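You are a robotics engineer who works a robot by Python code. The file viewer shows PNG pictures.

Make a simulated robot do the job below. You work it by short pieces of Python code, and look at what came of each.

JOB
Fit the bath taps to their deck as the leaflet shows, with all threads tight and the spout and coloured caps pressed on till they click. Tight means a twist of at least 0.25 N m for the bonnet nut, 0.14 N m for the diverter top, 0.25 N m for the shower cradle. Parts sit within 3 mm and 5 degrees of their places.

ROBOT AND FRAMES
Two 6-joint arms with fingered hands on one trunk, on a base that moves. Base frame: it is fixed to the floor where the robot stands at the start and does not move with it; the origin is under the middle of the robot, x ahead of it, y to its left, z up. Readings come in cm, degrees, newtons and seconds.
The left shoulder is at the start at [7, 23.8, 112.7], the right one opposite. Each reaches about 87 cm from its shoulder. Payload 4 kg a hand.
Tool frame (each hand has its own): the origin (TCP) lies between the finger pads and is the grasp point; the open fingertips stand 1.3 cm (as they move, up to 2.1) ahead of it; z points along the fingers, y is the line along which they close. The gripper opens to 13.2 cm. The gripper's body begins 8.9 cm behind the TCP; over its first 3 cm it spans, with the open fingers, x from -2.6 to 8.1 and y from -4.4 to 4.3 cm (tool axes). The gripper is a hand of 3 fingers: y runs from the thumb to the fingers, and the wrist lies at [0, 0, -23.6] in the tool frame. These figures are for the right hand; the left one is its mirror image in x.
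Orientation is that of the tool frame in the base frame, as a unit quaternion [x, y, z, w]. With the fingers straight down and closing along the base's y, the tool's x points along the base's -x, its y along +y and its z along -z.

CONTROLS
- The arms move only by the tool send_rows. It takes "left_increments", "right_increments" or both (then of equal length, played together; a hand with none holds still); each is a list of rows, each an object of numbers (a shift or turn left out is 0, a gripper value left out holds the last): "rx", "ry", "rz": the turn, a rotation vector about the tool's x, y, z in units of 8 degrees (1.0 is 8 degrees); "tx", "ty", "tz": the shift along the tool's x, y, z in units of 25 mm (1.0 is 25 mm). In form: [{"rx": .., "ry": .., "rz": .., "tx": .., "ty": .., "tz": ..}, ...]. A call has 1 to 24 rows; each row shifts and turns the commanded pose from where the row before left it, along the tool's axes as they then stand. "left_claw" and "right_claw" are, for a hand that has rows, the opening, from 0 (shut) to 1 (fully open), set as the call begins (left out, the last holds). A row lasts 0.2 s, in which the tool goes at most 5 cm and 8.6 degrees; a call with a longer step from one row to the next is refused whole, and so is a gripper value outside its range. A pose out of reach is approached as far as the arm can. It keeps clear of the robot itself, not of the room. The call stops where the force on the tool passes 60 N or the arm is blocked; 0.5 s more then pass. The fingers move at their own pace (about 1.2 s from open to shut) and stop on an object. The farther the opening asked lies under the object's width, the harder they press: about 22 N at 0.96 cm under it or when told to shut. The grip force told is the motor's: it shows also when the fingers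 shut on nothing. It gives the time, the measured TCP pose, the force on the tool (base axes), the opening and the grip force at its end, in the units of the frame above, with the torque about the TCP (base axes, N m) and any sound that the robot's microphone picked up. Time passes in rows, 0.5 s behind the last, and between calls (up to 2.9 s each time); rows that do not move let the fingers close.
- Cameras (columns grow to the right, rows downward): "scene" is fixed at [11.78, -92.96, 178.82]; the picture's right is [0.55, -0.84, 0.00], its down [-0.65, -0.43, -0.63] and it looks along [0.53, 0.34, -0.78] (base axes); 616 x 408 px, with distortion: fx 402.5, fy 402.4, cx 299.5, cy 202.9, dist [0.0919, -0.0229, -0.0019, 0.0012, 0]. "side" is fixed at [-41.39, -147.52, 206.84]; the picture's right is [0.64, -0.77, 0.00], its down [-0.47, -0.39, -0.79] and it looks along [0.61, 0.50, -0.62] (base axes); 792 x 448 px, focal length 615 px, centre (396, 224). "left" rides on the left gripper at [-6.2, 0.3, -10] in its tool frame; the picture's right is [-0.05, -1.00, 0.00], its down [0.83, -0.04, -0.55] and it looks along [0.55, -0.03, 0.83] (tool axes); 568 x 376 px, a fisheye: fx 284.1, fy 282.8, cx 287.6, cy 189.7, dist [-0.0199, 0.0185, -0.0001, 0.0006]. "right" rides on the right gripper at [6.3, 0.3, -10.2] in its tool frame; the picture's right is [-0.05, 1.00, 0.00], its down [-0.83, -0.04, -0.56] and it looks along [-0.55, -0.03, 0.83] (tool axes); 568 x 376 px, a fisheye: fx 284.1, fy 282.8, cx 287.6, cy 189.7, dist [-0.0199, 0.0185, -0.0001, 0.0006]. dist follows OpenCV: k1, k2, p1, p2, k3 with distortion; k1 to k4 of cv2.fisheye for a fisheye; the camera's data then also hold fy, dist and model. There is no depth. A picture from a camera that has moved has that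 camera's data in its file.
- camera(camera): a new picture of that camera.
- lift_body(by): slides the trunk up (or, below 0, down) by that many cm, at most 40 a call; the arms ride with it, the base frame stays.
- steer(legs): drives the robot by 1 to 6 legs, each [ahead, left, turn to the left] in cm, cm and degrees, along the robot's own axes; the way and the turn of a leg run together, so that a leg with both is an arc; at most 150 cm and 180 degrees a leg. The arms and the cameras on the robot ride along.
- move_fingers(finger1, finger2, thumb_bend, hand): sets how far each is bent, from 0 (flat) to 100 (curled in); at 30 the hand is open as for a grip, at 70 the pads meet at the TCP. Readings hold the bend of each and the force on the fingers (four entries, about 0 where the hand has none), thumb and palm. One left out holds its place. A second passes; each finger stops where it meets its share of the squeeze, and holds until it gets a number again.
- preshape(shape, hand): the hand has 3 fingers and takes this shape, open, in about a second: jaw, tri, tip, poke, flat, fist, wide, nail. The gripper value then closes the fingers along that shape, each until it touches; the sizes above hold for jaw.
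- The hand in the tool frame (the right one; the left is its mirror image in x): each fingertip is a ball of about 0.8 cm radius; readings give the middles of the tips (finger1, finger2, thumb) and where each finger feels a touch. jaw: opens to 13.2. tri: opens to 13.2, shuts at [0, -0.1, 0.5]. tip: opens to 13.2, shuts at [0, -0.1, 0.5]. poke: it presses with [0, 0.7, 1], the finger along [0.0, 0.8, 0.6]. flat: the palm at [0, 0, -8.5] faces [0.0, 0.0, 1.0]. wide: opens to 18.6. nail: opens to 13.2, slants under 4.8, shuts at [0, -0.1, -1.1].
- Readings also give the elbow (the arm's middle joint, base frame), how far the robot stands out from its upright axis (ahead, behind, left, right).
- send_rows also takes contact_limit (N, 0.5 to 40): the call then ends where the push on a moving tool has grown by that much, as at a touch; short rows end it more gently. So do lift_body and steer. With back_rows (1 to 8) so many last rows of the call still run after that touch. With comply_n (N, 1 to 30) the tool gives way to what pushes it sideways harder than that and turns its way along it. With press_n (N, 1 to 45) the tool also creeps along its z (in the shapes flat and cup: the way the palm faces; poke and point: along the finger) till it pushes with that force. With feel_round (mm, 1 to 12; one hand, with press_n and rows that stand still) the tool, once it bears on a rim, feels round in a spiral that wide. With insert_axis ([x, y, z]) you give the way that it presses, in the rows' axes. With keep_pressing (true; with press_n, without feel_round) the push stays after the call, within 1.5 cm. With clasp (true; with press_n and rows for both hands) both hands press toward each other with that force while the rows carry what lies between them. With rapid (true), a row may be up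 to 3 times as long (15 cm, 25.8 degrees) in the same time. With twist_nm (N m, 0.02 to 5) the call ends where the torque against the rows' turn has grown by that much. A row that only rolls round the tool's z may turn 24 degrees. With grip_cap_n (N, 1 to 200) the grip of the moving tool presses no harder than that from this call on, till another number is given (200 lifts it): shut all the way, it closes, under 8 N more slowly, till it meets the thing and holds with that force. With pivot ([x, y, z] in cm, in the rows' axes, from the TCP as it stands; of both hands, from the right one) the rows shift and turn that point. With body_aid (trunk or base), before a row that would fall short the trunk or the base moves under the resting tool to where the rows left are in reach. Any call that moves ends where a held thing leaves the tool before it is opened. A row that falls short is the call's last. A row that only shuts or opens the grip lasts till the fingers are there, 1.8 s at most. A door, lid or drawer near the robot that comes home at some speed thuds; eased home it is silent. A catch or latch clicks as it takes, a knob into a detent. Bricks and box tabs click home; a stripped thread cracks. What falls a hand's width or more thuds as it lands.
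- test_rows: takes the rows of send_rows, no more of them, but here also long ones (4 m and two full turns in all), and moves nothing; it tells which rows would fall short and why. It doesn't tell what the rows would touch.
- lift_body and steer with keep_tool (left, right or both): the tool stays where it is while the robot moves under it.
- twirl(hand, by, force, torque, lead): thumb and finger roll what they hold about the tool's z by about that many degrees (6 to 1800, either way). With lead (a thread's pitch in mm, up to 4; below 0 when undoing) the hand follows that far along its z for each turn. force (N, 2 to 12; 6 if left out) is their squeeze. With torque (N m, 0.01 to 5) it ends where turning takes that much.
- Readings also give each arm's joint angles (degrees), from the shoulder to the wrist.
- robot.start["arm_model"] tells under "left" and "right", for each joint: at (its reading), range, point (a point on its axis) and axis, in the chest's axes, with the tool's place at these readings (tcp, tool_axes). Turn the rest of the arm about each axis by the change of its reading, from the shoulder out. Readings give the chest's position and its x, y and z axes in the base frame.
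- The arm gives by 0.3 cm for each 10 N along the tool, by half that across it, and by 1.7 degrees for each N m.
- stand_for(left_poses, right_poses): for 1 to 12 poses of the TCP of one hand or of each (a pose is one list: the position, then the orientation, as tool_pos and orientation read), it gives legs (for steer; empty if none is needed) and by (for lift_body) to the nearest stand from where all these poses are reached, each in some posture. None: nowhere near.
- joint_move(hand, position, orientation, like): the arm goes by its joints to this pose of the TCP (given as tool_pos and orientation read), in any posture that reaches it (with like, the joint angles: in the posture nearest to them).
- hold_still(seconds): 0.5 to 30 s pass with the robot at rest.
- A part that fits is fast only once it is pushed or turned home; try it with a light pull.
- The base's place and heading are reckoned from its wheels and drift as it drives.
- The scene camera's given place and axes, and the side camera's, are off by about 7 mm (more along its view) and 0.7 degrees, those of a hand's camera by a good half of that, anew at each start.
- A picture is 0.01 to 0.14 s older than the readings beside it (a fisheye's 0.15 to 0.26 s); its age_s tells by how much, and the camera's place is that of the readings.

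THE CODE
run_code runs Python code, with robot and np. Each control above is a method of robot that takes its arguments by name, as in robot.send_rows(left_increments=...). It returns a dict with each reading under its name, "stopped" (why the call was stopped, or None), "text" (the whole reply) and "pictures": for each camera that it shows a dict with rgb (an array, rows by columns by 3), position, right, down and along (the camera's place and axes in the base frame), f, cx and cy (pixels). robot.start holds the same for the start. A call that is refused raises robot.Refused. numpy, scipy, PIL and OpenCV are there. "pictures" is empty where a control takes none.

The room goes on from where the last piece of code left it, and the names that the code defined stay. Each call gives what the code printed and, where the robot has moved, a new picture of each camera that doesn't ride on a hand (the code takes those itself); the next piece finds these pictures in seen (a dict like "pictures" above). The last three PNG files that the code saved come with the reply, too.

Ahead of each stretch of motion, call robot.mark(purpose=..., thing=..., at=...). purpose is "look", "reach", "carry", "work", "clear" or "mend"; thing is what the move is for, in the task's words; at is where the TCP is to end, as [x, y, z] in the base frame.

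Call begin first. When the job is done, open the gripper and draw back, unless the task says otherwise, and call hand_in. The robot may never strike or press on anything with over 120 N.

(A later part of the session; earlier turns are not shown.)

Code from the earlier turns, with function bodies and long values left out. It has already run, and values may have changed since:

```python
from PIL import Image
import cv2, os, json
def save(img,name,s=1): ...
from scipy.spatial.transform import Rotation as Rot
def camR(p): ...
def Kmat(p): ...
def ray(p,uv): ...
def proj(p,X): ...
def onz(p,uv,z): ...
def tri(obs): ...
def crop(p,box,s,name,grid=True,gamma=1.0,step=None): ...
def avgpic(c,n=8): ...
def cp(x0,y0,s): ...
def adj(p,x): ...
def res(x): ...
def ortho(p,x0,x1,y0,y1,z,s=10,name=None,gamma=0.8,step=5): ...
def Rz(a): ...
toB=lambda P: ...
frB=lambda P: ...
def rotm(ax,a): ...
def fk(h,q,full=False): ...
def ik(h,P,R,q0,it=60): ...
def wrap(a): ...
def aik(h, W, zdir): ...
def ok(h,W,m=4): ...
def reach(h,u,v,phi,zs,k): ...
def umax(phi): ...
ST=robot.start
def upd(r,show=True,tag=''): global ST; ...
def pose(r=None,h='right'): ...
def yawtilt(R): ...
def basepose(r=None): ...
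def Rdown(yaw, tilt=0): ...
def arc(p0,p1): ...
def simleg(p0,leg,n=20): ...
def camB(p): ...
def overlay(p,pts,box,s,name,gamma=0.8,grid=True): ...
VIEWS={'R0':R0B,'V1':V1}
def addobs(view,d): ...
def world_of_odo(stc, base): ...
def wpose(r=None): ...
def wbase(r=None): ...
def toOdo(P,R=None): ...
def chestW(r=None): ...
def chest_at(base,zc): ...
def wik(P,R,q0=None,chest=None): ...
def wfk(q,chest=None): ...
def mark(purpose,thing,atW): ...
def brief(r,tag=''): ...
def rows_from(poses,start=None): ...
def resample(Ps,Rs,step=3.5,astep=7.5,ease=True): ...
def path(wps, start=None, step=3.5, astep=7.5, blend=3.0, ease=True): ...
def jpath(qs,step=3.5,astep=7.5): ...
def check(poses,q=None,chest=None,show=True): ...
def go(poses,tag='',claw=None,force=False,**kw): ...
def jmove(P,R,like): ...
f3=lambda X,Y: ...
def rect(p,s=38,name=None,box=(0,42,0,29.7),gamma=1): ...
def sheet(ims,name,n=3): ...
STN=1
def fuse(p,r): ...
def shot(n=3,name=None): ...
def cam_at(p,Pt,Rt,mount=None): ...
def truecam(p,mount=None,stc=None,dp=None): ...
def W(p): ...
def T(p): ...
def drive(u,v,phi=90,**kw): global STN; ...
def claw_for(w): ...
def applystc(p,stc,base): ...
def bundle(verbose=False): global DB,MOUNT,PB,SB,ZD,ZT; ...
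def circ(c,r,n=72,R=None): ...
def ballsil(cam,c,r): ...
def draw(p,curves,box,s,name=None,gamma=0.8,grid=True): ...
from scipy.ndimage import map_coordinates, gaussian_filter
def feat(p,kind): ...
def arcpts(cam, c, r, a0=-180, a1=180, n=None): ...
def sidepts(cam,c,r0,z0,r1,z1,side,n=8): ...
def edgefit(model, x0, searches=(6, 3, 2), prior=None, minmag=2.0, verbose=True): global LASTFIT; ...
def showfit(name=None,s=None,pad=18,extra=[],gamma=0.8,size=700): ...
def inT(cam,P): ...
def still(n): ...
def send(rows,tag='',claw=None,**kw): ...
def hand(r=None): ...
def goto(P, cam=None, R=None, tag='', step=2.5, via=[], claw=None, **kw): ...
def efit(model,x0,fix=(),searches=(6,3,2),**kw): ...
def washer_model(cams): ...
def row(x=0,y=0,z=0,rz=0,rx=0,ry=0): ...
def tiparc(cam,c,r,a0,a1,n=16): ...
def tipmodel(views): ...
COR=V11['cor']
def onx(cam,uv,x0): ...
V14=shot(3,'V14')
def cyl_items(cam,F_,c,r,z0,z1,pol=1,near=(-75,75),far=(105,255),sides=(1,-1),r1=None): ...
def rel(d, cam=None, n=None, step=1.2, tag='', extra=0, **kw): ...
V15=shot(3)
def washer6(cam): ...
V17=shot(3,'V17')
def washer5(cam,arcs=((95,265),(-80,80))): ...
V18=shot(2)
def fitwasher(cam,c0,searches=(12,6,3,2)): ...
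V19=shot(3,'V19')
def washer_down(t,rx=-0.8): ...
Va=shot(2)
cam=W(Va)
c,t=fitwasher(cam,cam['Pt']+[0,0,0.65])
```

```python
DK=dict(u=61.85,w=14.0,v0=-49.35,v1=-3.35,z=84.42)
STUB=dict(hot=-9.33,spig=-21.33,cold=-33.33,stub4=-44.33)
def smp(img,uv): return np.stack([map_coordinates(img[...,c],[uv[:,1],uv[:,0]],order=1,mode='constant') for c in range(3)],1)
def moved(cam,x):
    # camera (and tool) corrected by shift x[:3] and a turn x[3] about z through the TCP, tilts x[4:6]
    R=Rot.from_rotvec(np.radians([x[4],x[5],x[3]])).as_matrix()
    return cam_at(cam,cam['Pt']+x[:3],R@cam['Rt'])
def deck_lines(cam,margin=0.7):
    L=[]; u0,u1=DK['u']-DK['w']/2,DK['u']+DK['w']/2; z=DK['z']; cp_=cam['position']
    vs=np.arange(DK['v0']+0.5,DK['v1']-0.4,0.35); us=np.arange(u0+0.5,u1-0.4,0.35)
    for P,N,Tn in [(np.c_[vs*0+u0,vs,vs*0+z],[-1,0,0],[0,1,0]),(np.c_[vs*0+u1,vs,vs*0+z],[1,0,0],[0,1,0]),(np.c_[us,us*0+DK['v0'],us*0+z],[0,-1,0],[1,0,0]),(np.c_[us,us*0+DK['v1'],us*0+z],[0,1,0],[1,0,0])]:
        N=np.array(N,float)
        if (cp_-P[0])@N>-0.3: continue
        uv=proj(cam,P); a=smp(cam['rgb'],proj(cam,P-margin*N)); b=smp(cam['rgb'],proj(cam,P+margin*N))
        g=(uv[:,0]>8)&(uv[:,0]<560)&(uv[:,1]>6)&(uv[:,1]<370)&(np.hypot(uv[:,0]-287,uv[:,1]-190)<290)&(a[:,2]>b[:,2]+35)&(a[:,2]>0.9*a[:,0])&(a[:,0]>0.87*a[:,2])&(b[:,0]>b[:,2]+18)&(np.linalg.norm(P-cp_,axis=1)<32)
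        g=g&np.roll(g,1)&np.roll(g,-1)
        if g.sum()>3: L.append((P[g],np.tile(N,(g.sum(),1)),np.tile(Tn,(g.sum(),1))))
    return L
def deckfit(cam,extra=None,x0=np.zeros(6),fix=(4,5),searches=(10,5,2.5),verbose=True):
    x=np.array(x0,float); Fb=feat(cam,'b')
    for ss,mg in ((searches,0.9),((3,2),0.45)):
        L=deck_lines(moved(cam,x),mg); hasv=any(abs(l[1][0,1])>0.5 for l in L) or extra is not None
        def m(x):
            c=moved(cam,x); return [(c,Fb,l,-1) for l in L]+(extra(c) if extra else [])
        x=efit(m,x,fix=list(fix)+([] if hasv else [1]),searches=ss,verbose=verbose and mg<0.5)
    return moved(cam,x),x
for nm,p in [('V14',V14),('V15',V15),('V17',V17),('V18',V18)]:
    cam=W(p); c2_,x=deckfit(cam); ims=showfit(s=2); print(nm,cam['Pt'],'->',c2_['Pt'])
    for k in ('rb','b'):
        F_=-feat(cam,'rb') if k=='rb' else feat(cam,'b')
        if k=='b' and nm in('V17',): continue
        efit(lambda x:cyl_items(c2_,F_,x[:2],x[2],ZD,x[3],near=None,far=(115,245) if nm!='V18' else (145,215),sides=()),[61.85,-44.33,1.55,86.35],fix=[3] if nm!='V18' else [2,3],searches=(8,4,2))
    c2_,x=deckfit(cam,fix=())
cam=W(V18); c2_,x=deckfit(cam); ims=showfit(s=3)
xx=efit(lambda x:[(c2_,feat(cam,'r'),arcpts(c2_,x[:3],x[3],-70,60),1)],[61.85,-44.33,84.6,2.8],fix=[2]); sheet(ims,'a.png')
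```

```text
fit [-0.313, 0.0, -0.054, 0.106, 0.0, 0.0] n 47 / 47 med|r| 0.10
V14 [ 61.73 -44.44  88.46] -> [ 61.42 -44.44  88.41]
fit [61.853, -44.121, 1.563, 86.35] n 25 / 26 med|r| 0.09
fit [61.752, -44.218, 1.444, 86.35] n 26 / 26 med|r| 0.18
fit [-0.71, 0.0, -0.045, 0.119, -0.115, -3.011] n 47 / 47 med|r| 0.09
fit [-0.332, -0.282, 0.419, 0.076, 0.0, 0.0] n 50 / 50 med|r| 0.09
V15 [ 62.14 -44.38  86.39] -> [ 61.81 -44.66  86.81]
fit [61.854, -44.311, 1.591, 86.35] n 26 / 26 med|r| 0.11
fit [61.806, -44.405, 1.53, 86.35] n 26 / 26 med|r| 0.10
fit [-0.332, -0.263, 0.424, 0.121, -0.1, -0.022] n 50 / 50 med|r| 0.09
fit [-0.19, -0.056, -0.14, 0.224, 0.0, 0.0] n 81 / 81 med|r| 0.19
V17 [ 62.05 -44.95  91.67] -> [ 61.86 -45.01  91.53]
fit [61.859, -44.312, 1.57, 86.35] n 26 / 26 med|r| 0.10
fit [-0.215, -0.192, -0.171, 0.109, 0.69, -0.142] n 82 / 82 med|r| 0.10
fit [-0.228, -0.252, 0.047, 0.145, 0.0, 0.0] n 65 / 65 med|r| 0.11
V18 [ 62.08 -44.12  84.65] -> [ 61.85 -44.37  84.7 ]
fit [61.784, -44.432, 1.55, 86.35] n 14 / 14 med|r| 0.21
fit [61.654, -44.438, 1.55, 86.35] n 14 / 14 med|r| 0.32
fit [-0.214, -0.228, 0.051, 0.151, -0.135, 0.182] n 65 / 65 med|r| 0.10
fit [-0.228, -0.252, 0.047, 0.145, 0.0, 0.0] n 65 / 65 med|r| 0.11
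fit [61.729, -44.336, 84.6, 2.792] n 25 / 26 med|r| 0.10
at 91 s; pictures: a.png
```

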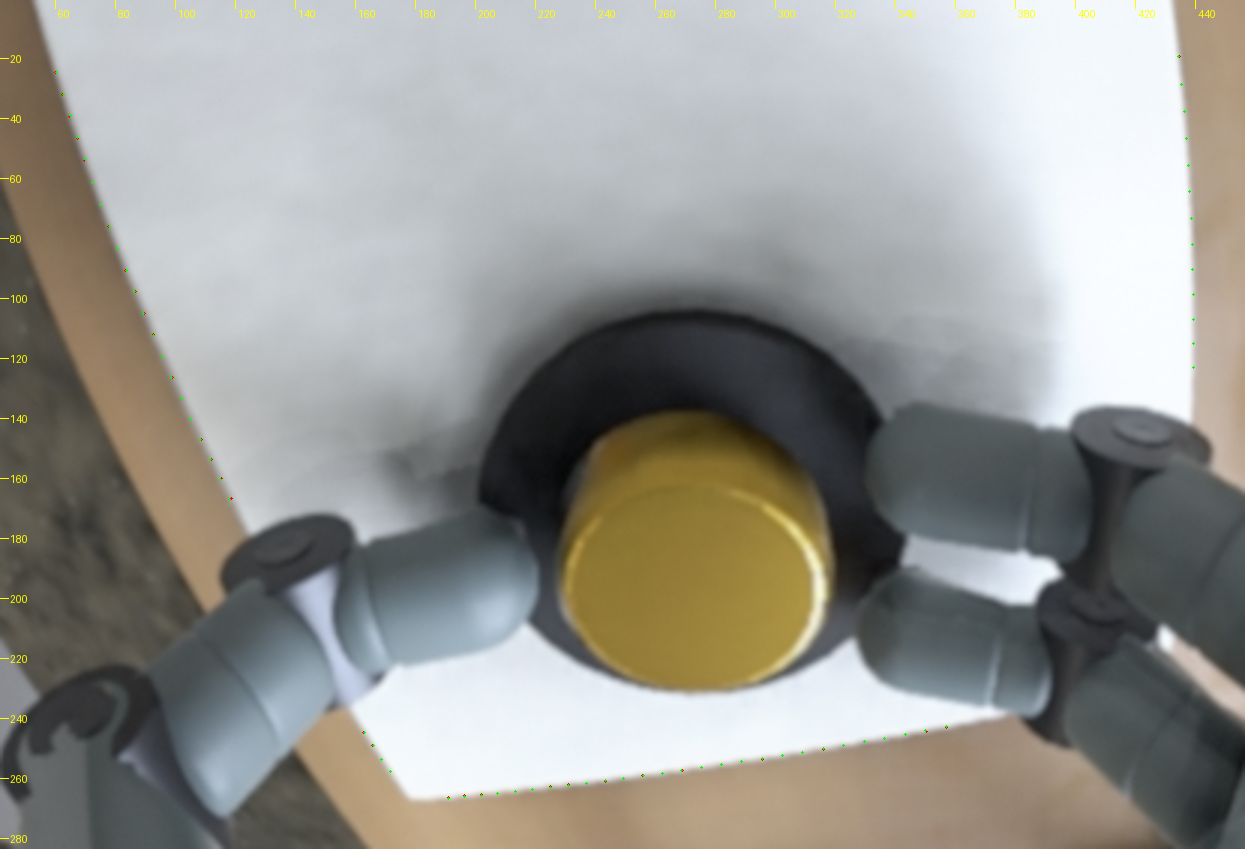

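```python
P,R=wpose(); RW=R.copy()
ps=path([P+[-0.5,1.5,4.5],[61.5,-76,92],[61,-69,95]],step=3); check(ps)
r=go(ps); hand()
drive(24.3,-69.5); hand()
ps=path([[61.85,-39,94],[61.85,-33.4,92]],step=2.5); check(ps)
r=go(ps); hand()
V20=shot(3,'V20'); crop(V20,(0,0,568,376),2.5,'a.png')
```

```text
check n 9 err 0.00 qmin [-58.  34. 104.  23. -81. 102.] qmax [-35.  44. 122.  31. -47. 113.] qend [-35.  42. 121.  31. -81. 110.] elbow zmin 127
 t93.8 P [ 60.92 -69.06  94.93] yaw 89.9 tilt 2.1 F [-0.4  -1.56  0.5 ] M [ 0.01  0.01 -0.02] w 5.11 gf 4.0 q [-36, 41, 0, 122, 31, -81, 110] base [ 24.35 -93.19  89.28] zc 147.9 STOP: None
    right_touch : [[0.76, 2.75, -0.48], [-1.15, 2.71, -0.38], [-0.01, -2.6, -0.57]]
    right joints allow a turn about the tool's z of : [60.0, -280.0]
   tips [[1.17, 3.21, -0.82], [-1.09, 3.33, -0.81], [0.07, -3.23, -1.08]] bend [58.0, 58.0, 42.0] ff [0.3, 0.6, 0.1, 0.1, 1.2, 0.0]
drive t96.3 P [ 60.43 -44.36  94.87] yaw 90.7 tilt 2.0 F [ 0.03 -0.2   0.1 ] M [-0.03  0.03  0.03] w 5.11 gf 3.6 q [-36, 41, 0, 122, 31, -81, 110] base [ 23.59 -69.4   89.88] zc 147.9 STOP: None
    right_touch : [[0.79, 2.67, -0.47], [-1.12, 2.69, -0.35], [-0.01, -2.58, -0.64]]
   tips [[1.17, 3.21, -0.82], [-1.09, 3.33, -0.81], [0.07, -3.23, -1.08]] bend [58.0, 58.0, 42.0] ff [0.3, 0.6, 0.0, 0.0, 1.1, 0.0]
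check n 6 err 0.00 qmin [-33.  27. 100.  25. -88.  94.] qmax [-11.  40. 119.  31. -82. 108.] qend [-11.  27. 100.  25. -88.  94.] elbow zmin 119
 t98.1 P [ 61.87 -33.51  91.9 ] yaw 90.7 tilt 2.0 F [ 0.04 -0.3  -0.4 ] M [0. 0. 0.] w 5.07 gf 4.1 q [-12, 28, 0, 101, 25, -88, 94] base [ 23.6  -69.41  89.78] zc 148.0 STOP: None
    right_touch : [[0.79, 2.76, -0.58], [-1.09, 2.7, -0.37], [-0.02, -2.61, -0.68]]
    right joints allow a turn about the tool's z of : [70.0, -260.0]
   tips [[1.17, 3.21, -0.82], [-1.09, 3.33, -0.81], [0.0, -3.37, -1.09]] bend [59.0, 58.0, 42.0] ff [0.4, 0.7, 0.0, 0.0, 1.2, 0.1]
at 98 s; pictures: scene, side, a.png
```

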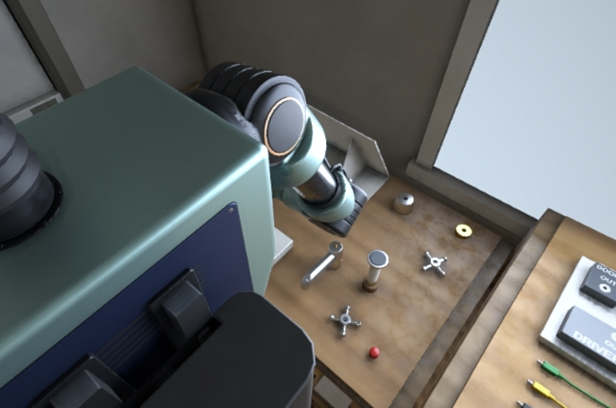

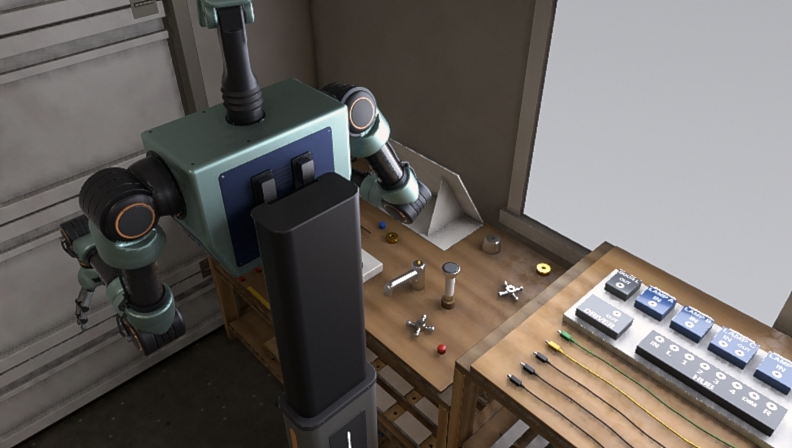

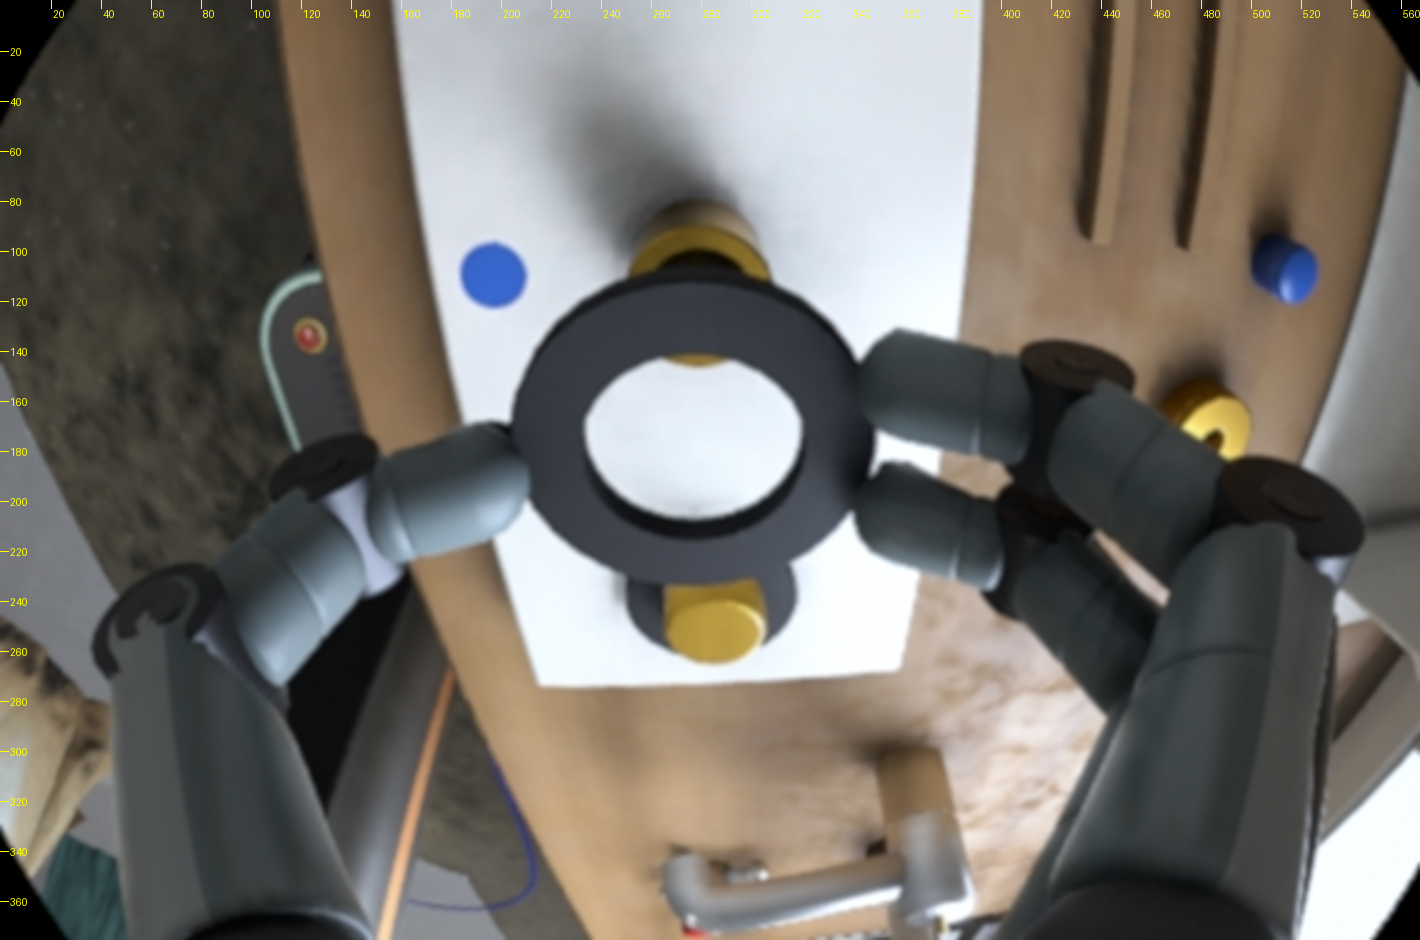

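```python
cam=W(V20); c2_,x=deckfit(cam); print(cam['Pt'],c2_['Pt']); ims=showfit(s=3)
Fr=feat(cam,'r')
xd=efit(lambda x:[(c2_,Fr,arcpts(c2_,[x[0],x[1],DK['z']],x[2]),1)],[56.6,-33.33,0.85],searches=(8,4,2))
Fb=feat(cam,'b'); Fc=feat(cam,'rgb')
xs=efit(lambda x:[(c2_,Fb,arcpts(c2_,[x[0],x[1],DK['z']],x[2],-20,70),1),(c2_,Fc,arcpts(c2_,[x[0],x[1],x[3]],x[2],-70,70),0),(c2_,Fb,arcpts(c2_,[x[0],x[1],x[3]],x[2],162,198),1)],[61.85,-33.33,1.55,87.4],searches=(5,3,2)); ims+=showfit(size=600)
sheet(ims,'a.png')
c,t=fitwasher(c2_,c2_['Pt']+[0,0,0.6])
xw=efit(washer6(c2_),np.r_[c,0,0],searches=(4,3,2))
```

```text
fit [-0.287, -0.395, 0.058, 0.292, 0.0, 0.0] n 121 / 121 med|r| 0.10
[ 61.9  -33.51  91.91] [ 61.62 -33.9   91.97]
fit [56.546, -33.312, 0.885] n 72 / 72 med|r| 0.09
fit [61.833, -33.321, 1.621, 87.308] n 51 / 53 med|r| 0.11
fit [61.673, -33.968, 92.469, 2.8, 1.675, 0.48] n 114 / 128 med|r| 0.39
washer in tool [-0.07  0.07 -0.5 ]
fit [61.677, -33.907, 92.625, 1.987, -1.048] n 82 / 87 med|r| 0.39
at 98 s; pictures: a.png
```

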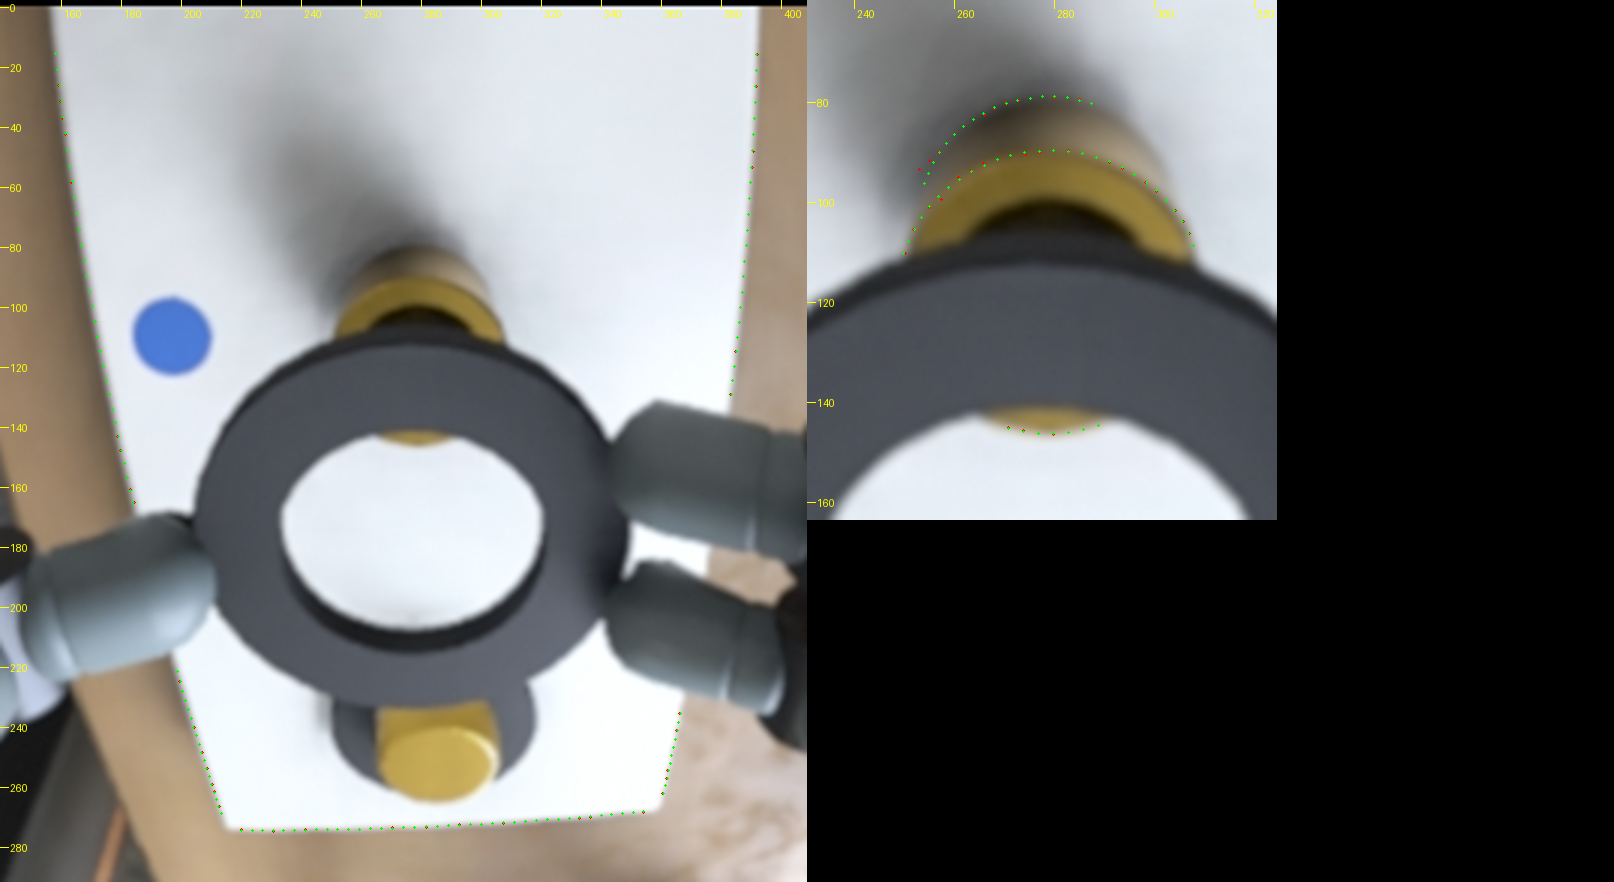

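```python
DOTS={'cold':[56.55,-33.32],'hot':[56.55,-9.32]}
def dot_items(names):
    def f(c):
        out=[]
        for k in names:
            F_=c['_fr'] if k=='cold' else c['_fb']
            out.append((c,F_,arcpts(c,DOTS[k]+[DK['z']],0.885,n=36),1))
        return out
    return f
def loc(p,dots=(),x0=None,setcor=False,**kw):
    global COR
    p['_fr']=feat(p,'r'); p['_fb']=feat(p,'b'); cam=W(p)
    x=np.zeros(6) if x0 is None else np.array(x0,float)
    for k in dots[:1]:
        uv=proj(moved(cam,x),DOTS[k]+[DK['z']]); a=p['rgb']
        m=((a[...,2]>a[...,0]*1.5+10) if k=='cold' else (a[...,0]>a[...,1]*1.9+10)&(a[...,2]>a[...,1]*0.75)).astype(np.uint8)
        n,lab,st,cen=cv2.connectedComponentsWithStats(m)
        cand=[i for i in range(1,n) if st[i,4]>25]
        i=min(cand,key=lambda i:np.linalg.norm(cen[i]-uv)); x[:2]+=np.array(DOTS[k])-onz(moved(cam,x),cen[i],DK['z'])[:2]
    c,x=deckfit(cam,dot_items(dots) if dots else None,x,**kw)
    print('   TCP true',c['Pt'],'corr',x[:4])
    if setcor:
        R=Rz(x[3]); Pt=cam['Pt']; t=Pt+np.r_[x[:2],0]-R@Pt
        COR=(R@COR[0],R@COR[1]+t)
    return c
cam=loc(V20,('cold',),setcor=True)
def relto(cam,d,**kw): return rel(d,cam,**kw)
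w=np.array([61.675,-33.94,92.55]); tg=np.array([61.84,-33.32,87.35+0.48+0.5]); d=tg-w; print(d)
Rt=cam['Rt']; r=send([row(*(Rt.T@(d*f))) for f in ([0.7,0.7,0.25],[0.3,0.3,0.3],[0,0,0.25],[0,0,0.2])]+still(1))
V21=shot(3); cam2=loc(V21,('cold',)); print('moved',cam2['Pt']-cam['Pt']); cam=cam2
c,t=fitwasher(cam,cam['Pt']+[0,0,0.6]); crop(V21,(170,80,390,260),5,'a.png')
```

```text
fit [-0.286, -0.403, 0.054, 0.291, 0.0, 0.0] n 157 / 157 med|r| 0.10
   TCP true [ 61.62 -33.91  91.96] corr [-0.29 -0.4   0.05  0.29]
[ 0.17  0.62 -4.22]
 t99.6 P [ 61.67 -33.29  87.69] yaw 91.0 tilt 2.0 F [ 0.3   0.04 -0.9 ] M [-0.03 -0.    0.02] w 5.07 gf 4.0 q [-9, 23, 0, 92, 21, -82, 90] base [ 23.5  -70.01  90.08] zc 148.0 STOP: None
    right_touch : [[0.83, 2.69, -0.45], [-1.05, 2.75, -0.43], [-0.1, -2.55, -0.6]]
    right joints allow a turn about the tool's z of : [80.0, -260.0]
fit [-0.114, 0.135, 0.052, -0.03, 0.0, 0.0] n 156 / 156 med|r| 0.11
   TCP true [ 61.59 -33.17  87.78] corr [-0.11  0.14  0.05 -0.03]
moved [-0.03  0.74 -4.19]
fit [61.639, -33.243, 88.261, 2.8, 1.675, 0.48] n 122 / 128 med|r| 0.48
washer in tool [-0.07  0.06 -0.48]
at 100 s; pictures: scene, side, a.png
```

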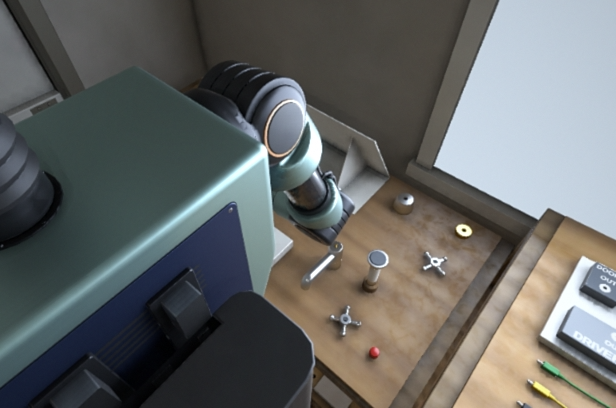

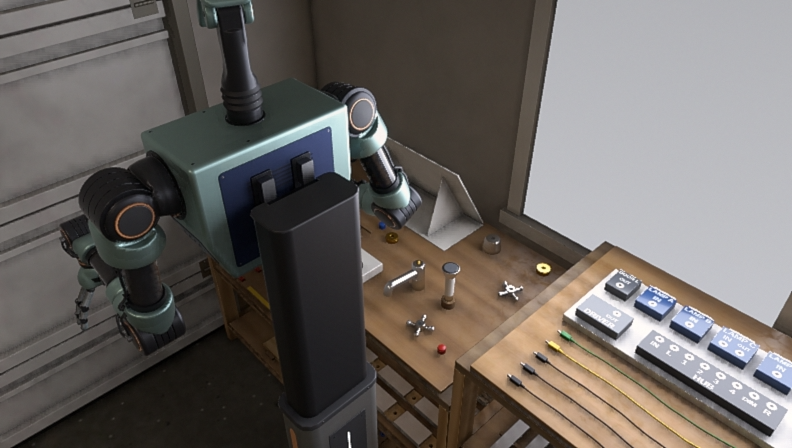

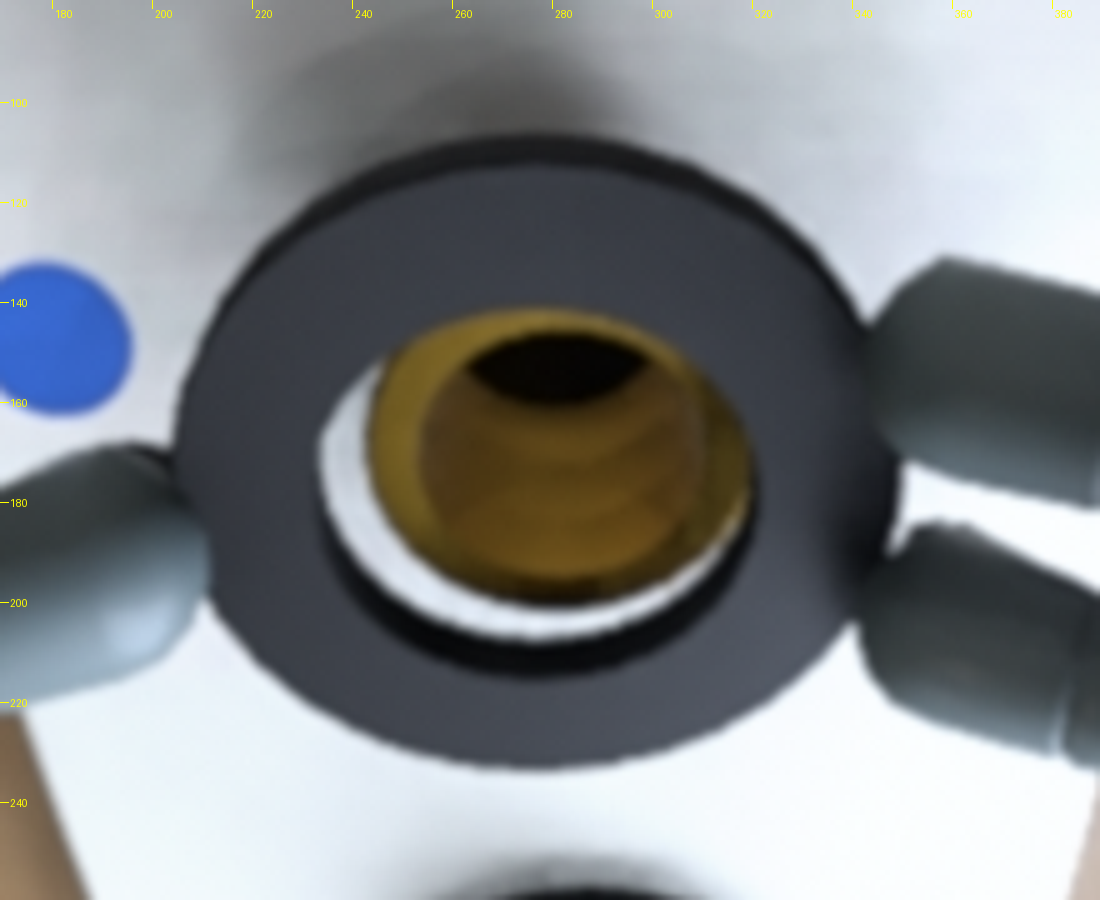

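```python
def washer7(cam):
    Lr=feat(cam,'r'); Lb=feat(cam,'b')
    def m(x):
        R=Rot.from_rotvec([np.radians(x[3]),np.radians(x[4]),0]).as_matrix(); c=x[:3]
        def A(cc,r,a0,a1):
            P,N,Tn=arcpts(cam,c,r,a0,a1); return (P-c+[0,0,cc])@R.T+c,N@R.T,Tn@R.T
        b=x[5]
        return [(cam,Lr,A(0,2.8-b,128,235),1),(cam,Lr,A(-0.48,2.8-b,-55,55),1),(cam,Lb,A(0,2.8-x[6],-35,35),-1),(cam,Lr,A(0,1.678+b,-85,85),-1),(cam,Lr,A(-0.48,1.678+b,125,235),-1),(cam,Lb,A(0,1.678,135,225),1)]
    return m
for cm in (loc(V20,('cold',),x0=[0,0,0,0,0,0],verbose=False),cam):
    xw=efit(washer7(cm),np.r_[cm['Pt']+cm['Rt']@[-0.07,0.06,-0.5],0,0,0.0,0.0],searches=(3,2,2)); print(inT(cm,xw[:3]))
ims=showfit(size=900)
Fc=feat(cam,'rgb')
xs=efit(lambda x:[(cam,Fc,arcpts(cam,x[:3],x[3],-60,60),0),(cam,Fc,arcpts(cam,x[:3],x[3],-140,-60),0),(cam,cam['_fb'],arcpts(cam,x[:3],x[4],130,280),1)],[61.84,-33.32,87.38,1.1,1.6],fix=[2],searches=(4,2,2)); sheet(ims+showfit(size=900),'a.png')
```

```text
TCP true [ 61.62 -33.91  91.96] corr [-0.29 -0.4   0.05  0.29]
fit [61.674, -33.916, 92.629, 2.658, -0.363, 0.008, 0.052] n 120 / 131 med|r| 0.22
[-0.    0.08 -0.66]
fit [61.645, -33.172, 88.443, 2.796, -0.571, 0.005, 0.052] n 122 / 131 med|r| 0.18
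[-0.    0.08 -0.67]
fit [61.838, -33.377, 87.38, 1.185, 1.53] n 67 / 70 med|r| 0.11
at 100 s; pictures: a.png
```

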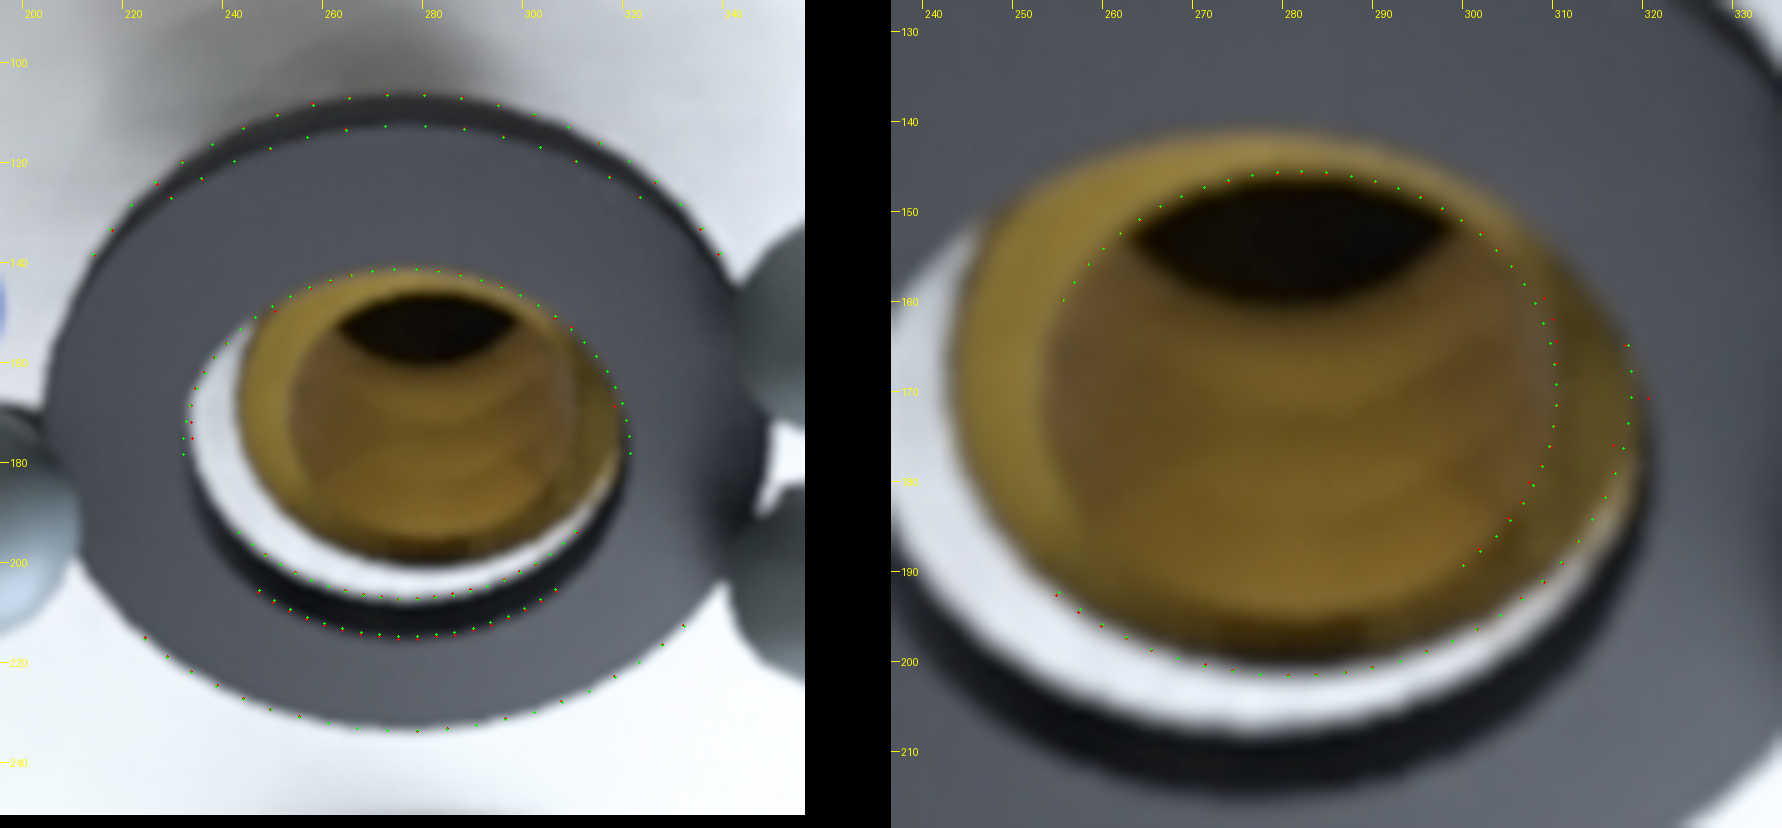

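```python
def wstate(cam,t0,show=None):
    xw=efit(washer7(cam),np.r_[cam['Pt']+cam['Rt']@t0,0,0,0.0,0.05],fix=[5,6],searches=(4,3,2)); t=inT(cam,xw[:3])
    if show: showfit(show,size=800)
    return xw,t
t=cam['Rt'].T@np.array([0.19,-0.19,-0.3])
r=send([row(*(t/2),ry=-1.2)]*2+still(1))
V22=shot(3); cam2=loc(V22,('cold',)); print('moved',cam2['Pt']-cam['Pt']); cam=cam2
xw,tw=wstate(cam,[0,0.08,-0.66],'a.png'); print(tw,'need',np.array([61.84,-33.34])-xw[:2])
```

```text
t100.2 P [ 61.81 -33.52  87.6 ] yaw 91.1 tilt 3.1 F [-0.02 -0.61 -0.5 ] M [0.01 0.02 0.01] w 5.07 gf 4.1 q [-8, 23, 0, 90, 21, -85, 89] base [ 23.5  -70.01  90.08] zc 147.9 STOP: None
    right_touch : [[0.82, 2.76, -0.51], [-1.12, 2.64, -0.36], [0.02, -2.58, -0.54]]
    right joints allow a turn about the tool's z of : [80.0, -260.0]
fit [-0.357, 0.158, -0.147, 0.609, 0.0, 0.0] n 137 / 150 med|r| 0.38
   TCP true [ 61.52 -33.37  87.39] corr [-0.36  0.16 -0.15  0.61]
moved [-0.07 -0.2  -0.38]
fit [61.569, -33.361, 88.025, -0.03, -0.344, 0.0, 0.05] n 119 / 131 med|r| 0.20
[-0.02  0.07 -0.63] need [0.27 0.02]
at 100 s; pictures: scene, side, a.png
```

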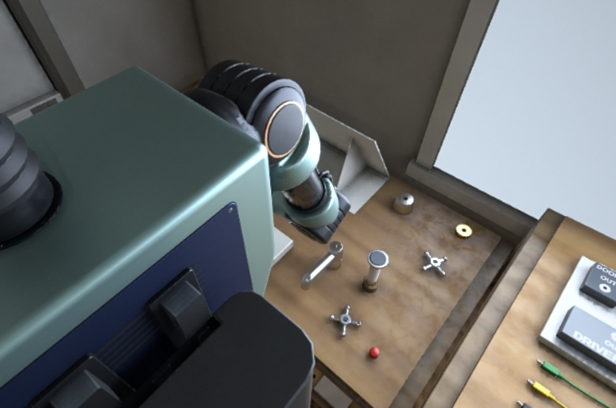

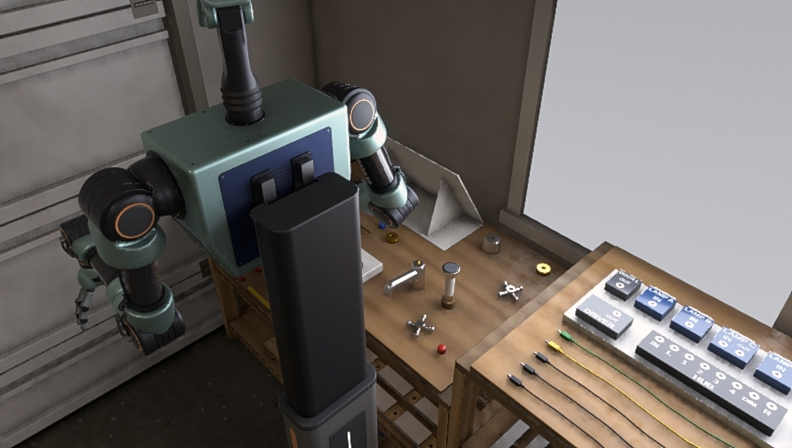

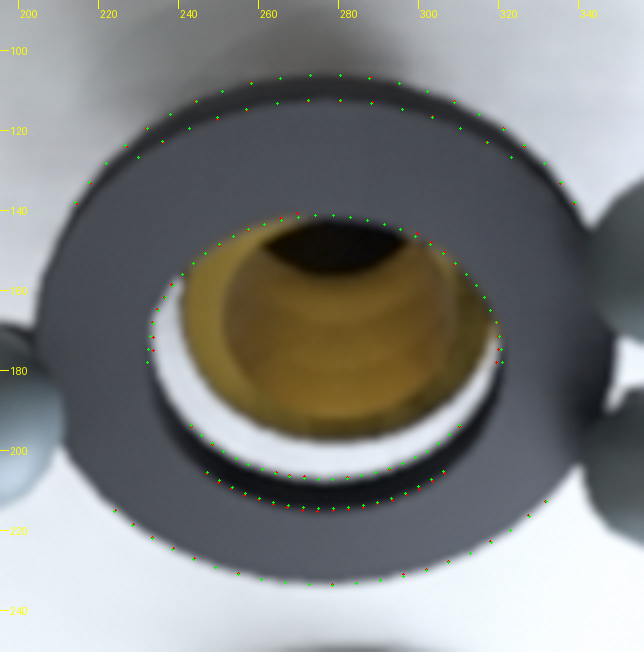

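```python
def shot(n=3,name=None,dbg=False):
    get=lambda: robot.camera(camera='right')['pictures']['right']
    sm=lambda p: cv2.GaussianBlur(p['rgb'].astype(np.float32).mean(2),(0,0),1.5)
    ps=[get()]; 
    for i in range(12):
        p=get(); d=np.percentile(np.abs(sm(p)-sm(ps[-1])),99.7)
        if dbg: print('d %.2f'%d,p['position'],p['age_s'])
        if d>2.6: ps=[p]
        else: ps.append(p)
        if len(ps)>=n+1: break
    ps=ps[1:] if len(ps)>1 else ps
    p=camB(ps[-1]); p['rgb']=np.mean([q['rgb'].astype(np.float32) for q in ps],0)
    d=fuse(p,ST); p['base']=basepose(); p['st']=STN; p['tips']=np.array(ST['right_fingertips']); p['cor']=COR
    if np.abs(d).max()>0.35: print('tool at picture differs by',d)
    if name: VIEWS[name]=p
    return p
V22b=shot(3,dbg=True); print(np.abs(cv2.GaussianBlur(V22b['rgb']-V22['rgb'],(0,0),1.5)).max())
cam=loc(V22b,('cold',)); cam3=loc(V22b,('cold',),fix=()); showfit('b.png',s=3)
xw,tw=wstate(cam3,[0,0.08,-0.66],'a.png'); print(tw,'need',np.array([61.84,-33.34])-xw[:2])
```

```text
d 22.30 [ 57.85 -34.58  97.37] 0.25
d 17.69 [ 57.85 -34.58  97.37] 0.25
d 5.47 [ 57.85 -34.58  97.37] 0.25
d 2.86 [ 57.85 -34.58  97.37] 0.25
d 20.09 [ 57.85 -34.58  97.37] 0.25
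d 20.69 [ 57.85 -34.58  97.37] 0.25
d 0.88 [ 57.85 -34.58  97.37] 0.25
d 10.18 [ 57.85 -34.58  97.37] 0.25
d 24.06 [ 57.85 -34.58  97.37] 0.25
d 19.63 [ 57.85 -34.58  97.37] 0.25
d 9.29 [ 57.85 -34.58  97.37] 0.25
d 10.39 [ 57.85 -34.58  97.37] 0.25
5.2800627
fit [-0.352, 0.158, -0.142, 0.598, 0.0, 0.0] n 138 / 154 med|r| 0.35
   TCP true [ 61.52 -33.37  87.4 ] corr [-0.35  0.16 -0.14  0.6 ]
fit [-0.209, 0.148, 0.151, -0.113, 1.267, -0.138] n 153 / 153 med|r| 0.11
   TCP true [ 61.66 -33.38  87.69] corr [-0.21  0.15  0.15 -0.11]
fit [61.717, -33.386, 88.322, 1.226, -0.527, 0.0, 0.05] n 119 / 131 med|r| 0.19
[-0.02  0.07 -0.63] need [0.12 0.05]
at 100 s; pictures: b.png, a.png
```

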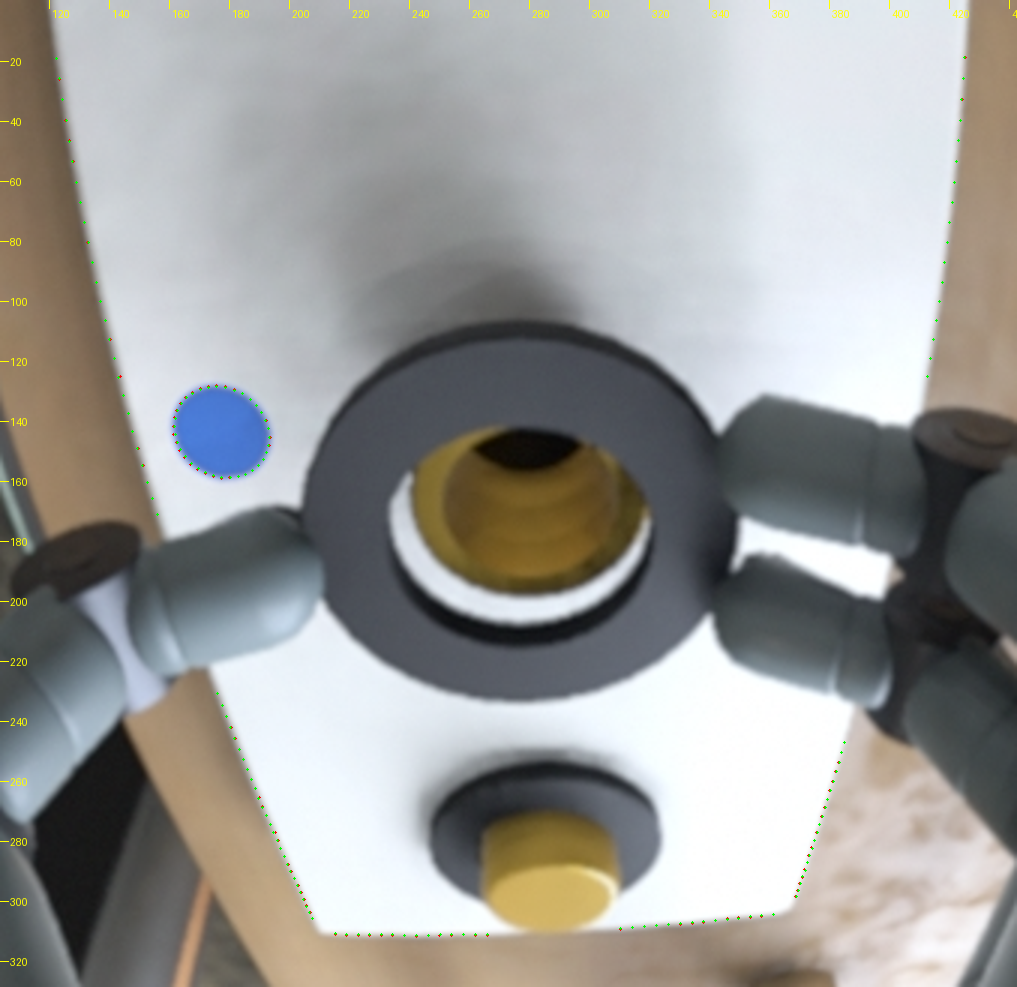

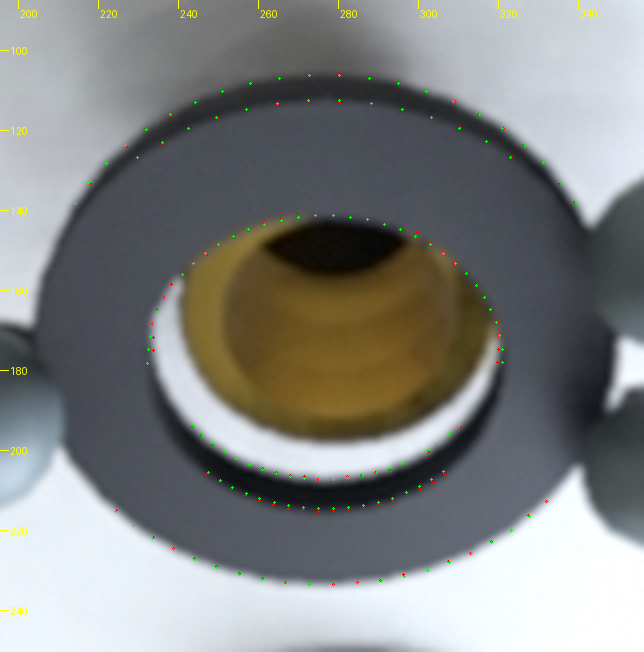

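```python
def shot(n=3,name=None,wait=True):
    if wait: upd(robot.hold_still(seconds=0.5),show=False)
    ps=[robot.camera(camera='right')['pictures']['right'] for _ in range(n)]
    p=camB(ps[-1]); p['rgb']=np.mean([q['rgb'].astype(np.float32) for q in ps],0)
    d=fuse(p,ST); p['base']=basepose(); p['st']=STN; p['tips']=np.array(ST['right_fingertips']); p['cor']=COR
    if np.abs(d).max()>0.35: print('tool at picture differs by',d)
    if name: VIEWS[name]=p
    return p
V23=shot(4); brief(ST)
cam=loc(V23,('cold',)); cam3=loc(V23,('cold',),fix=())
xw,tw=wstate(cam,[0,0.08,-0.66],'a.png'); print(tw,'need',np.array([61.84,-33.34])-xw[:2])
```

```text
t100.7 P [ 61.79 -33.55  87.61] yaw 91.1 tilt 3.2 F [-0.15  0.38  0.2 ] M [-0.02 -0.02 -0.01] w 5.07 gf 4.6 q [-8, 23, 0, 90, 21, -85, 89] base [ 23.5  -70.01  90.08] zc 147.9 STOP: None
    left_mean force : [-0.04, -0.18, -0.14]
    right_mean force : [0.04, 0.16, -0.3]
    right_touch : [[0.84, 2.69, -0.47], [-1.16, 2.76, -0.4], [-0.02, -2.61, -0.65]]
fit [-0.016, 0.095, 0.076, -0.083, 0.0, 0.0] n 154 / 154 med|r| 0.19
   TCP true [ 61.85 -33.46  87.63] corr [-0.02  0.1   0.08 -0.08]
fit [-0.004, 0.087, 0.083, -0.094, 0.13, 0.091] n 154 / 154 med|r| 0.10
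   TCP true [ 61.86 -33.47  87.63] corr [-0.    0.09  0.08 -0.09]
fit [61.903, -33.45, 88.253, -0.057, -0.336, 0.0, 0.05] n 119 / 131 med|r| 0.20
[-0.02  0.08 -0.63] need [-0.06  0.11]
at 101 s; pictures: scene, side, a.png
```

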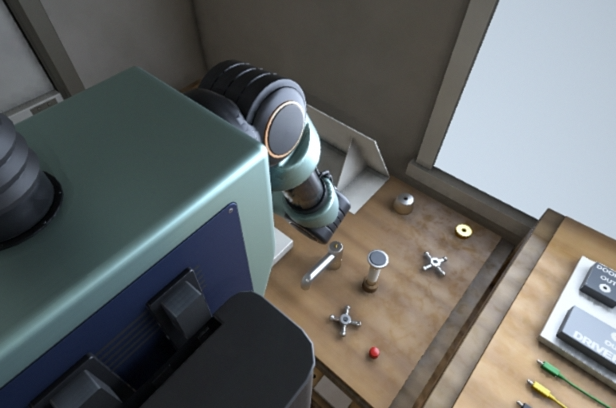

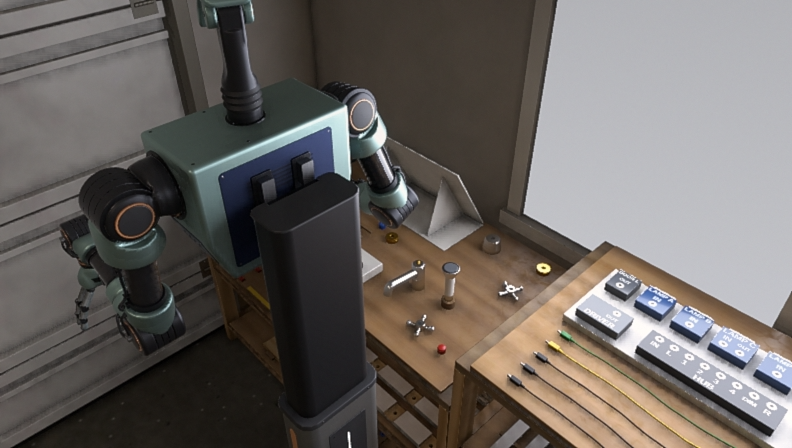

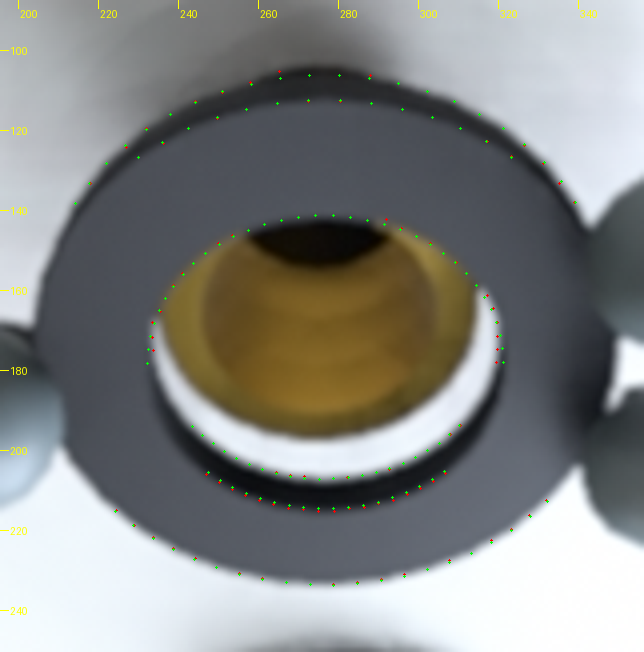

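```python
def wrows(cam,ds): return [row(*(cam['Rt'].T@np.array(d,float))) for d in ds]
r=send(wrows(cam,[[-0.06,0.11,-0.05],[0,0,-0.15]]+[[0,0,-0.25]]*3+[[0,0,-0.4]]*6),'lower',contact_limit=2.5); hand()
V24=shot(2); cam=loc(V24,('cold',)); crop(V24,(170,80,390,260),5,'a.png')
```

```text
lower t103.7 P [ 61.86 -33.3   84.36] yaw 90.9 tilt 3.1 F [-0.03 -1.31  1.1 ] M [ 0.02 -0.01  0.05] w 5.06 gf 4.7 q [-5, 20, 0, 82, 19, -80, 87] base [ 23.5  -70.01  90.08] zc 147.9 STOP: stopped in row 11 (right hand): the force on the tool changed by as much as was asked; the commanded pose now lies on the row's line, as far along as the tool got
    right_touch : [[0.79, 2.76, -0.62], [-1.09, 2.75, -0.42], [-0.06, -2.69, -0.71]]
    right joints allow a turn about the tool's z of : [80.0, -260.0]
    stopped in row 11 (right hand) : the force on the tool changed by as much as was asked; the commanded pose now lies on the row's line, as far along as the tool got
   tips [[1.17, 3.21, -0.82], [-1.09, 3.33, -0.81], [0.0, -3.2, -1.13]] bend [59.0, 58.0, 42.0] ff [0.7, 1.1, 0.1, 0.0, 1.6, 0.0]
fit [-0.104, 0.134, 0.043, -0.063, 0.0, 0.0] n 117 / 132 med|r| 0.21
   TCP true [ 61.85 -33.17  84.41] corr [-0.1   0.13  0.04 -0.06]
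at 104 s; pictures: scene, side, a.png
```

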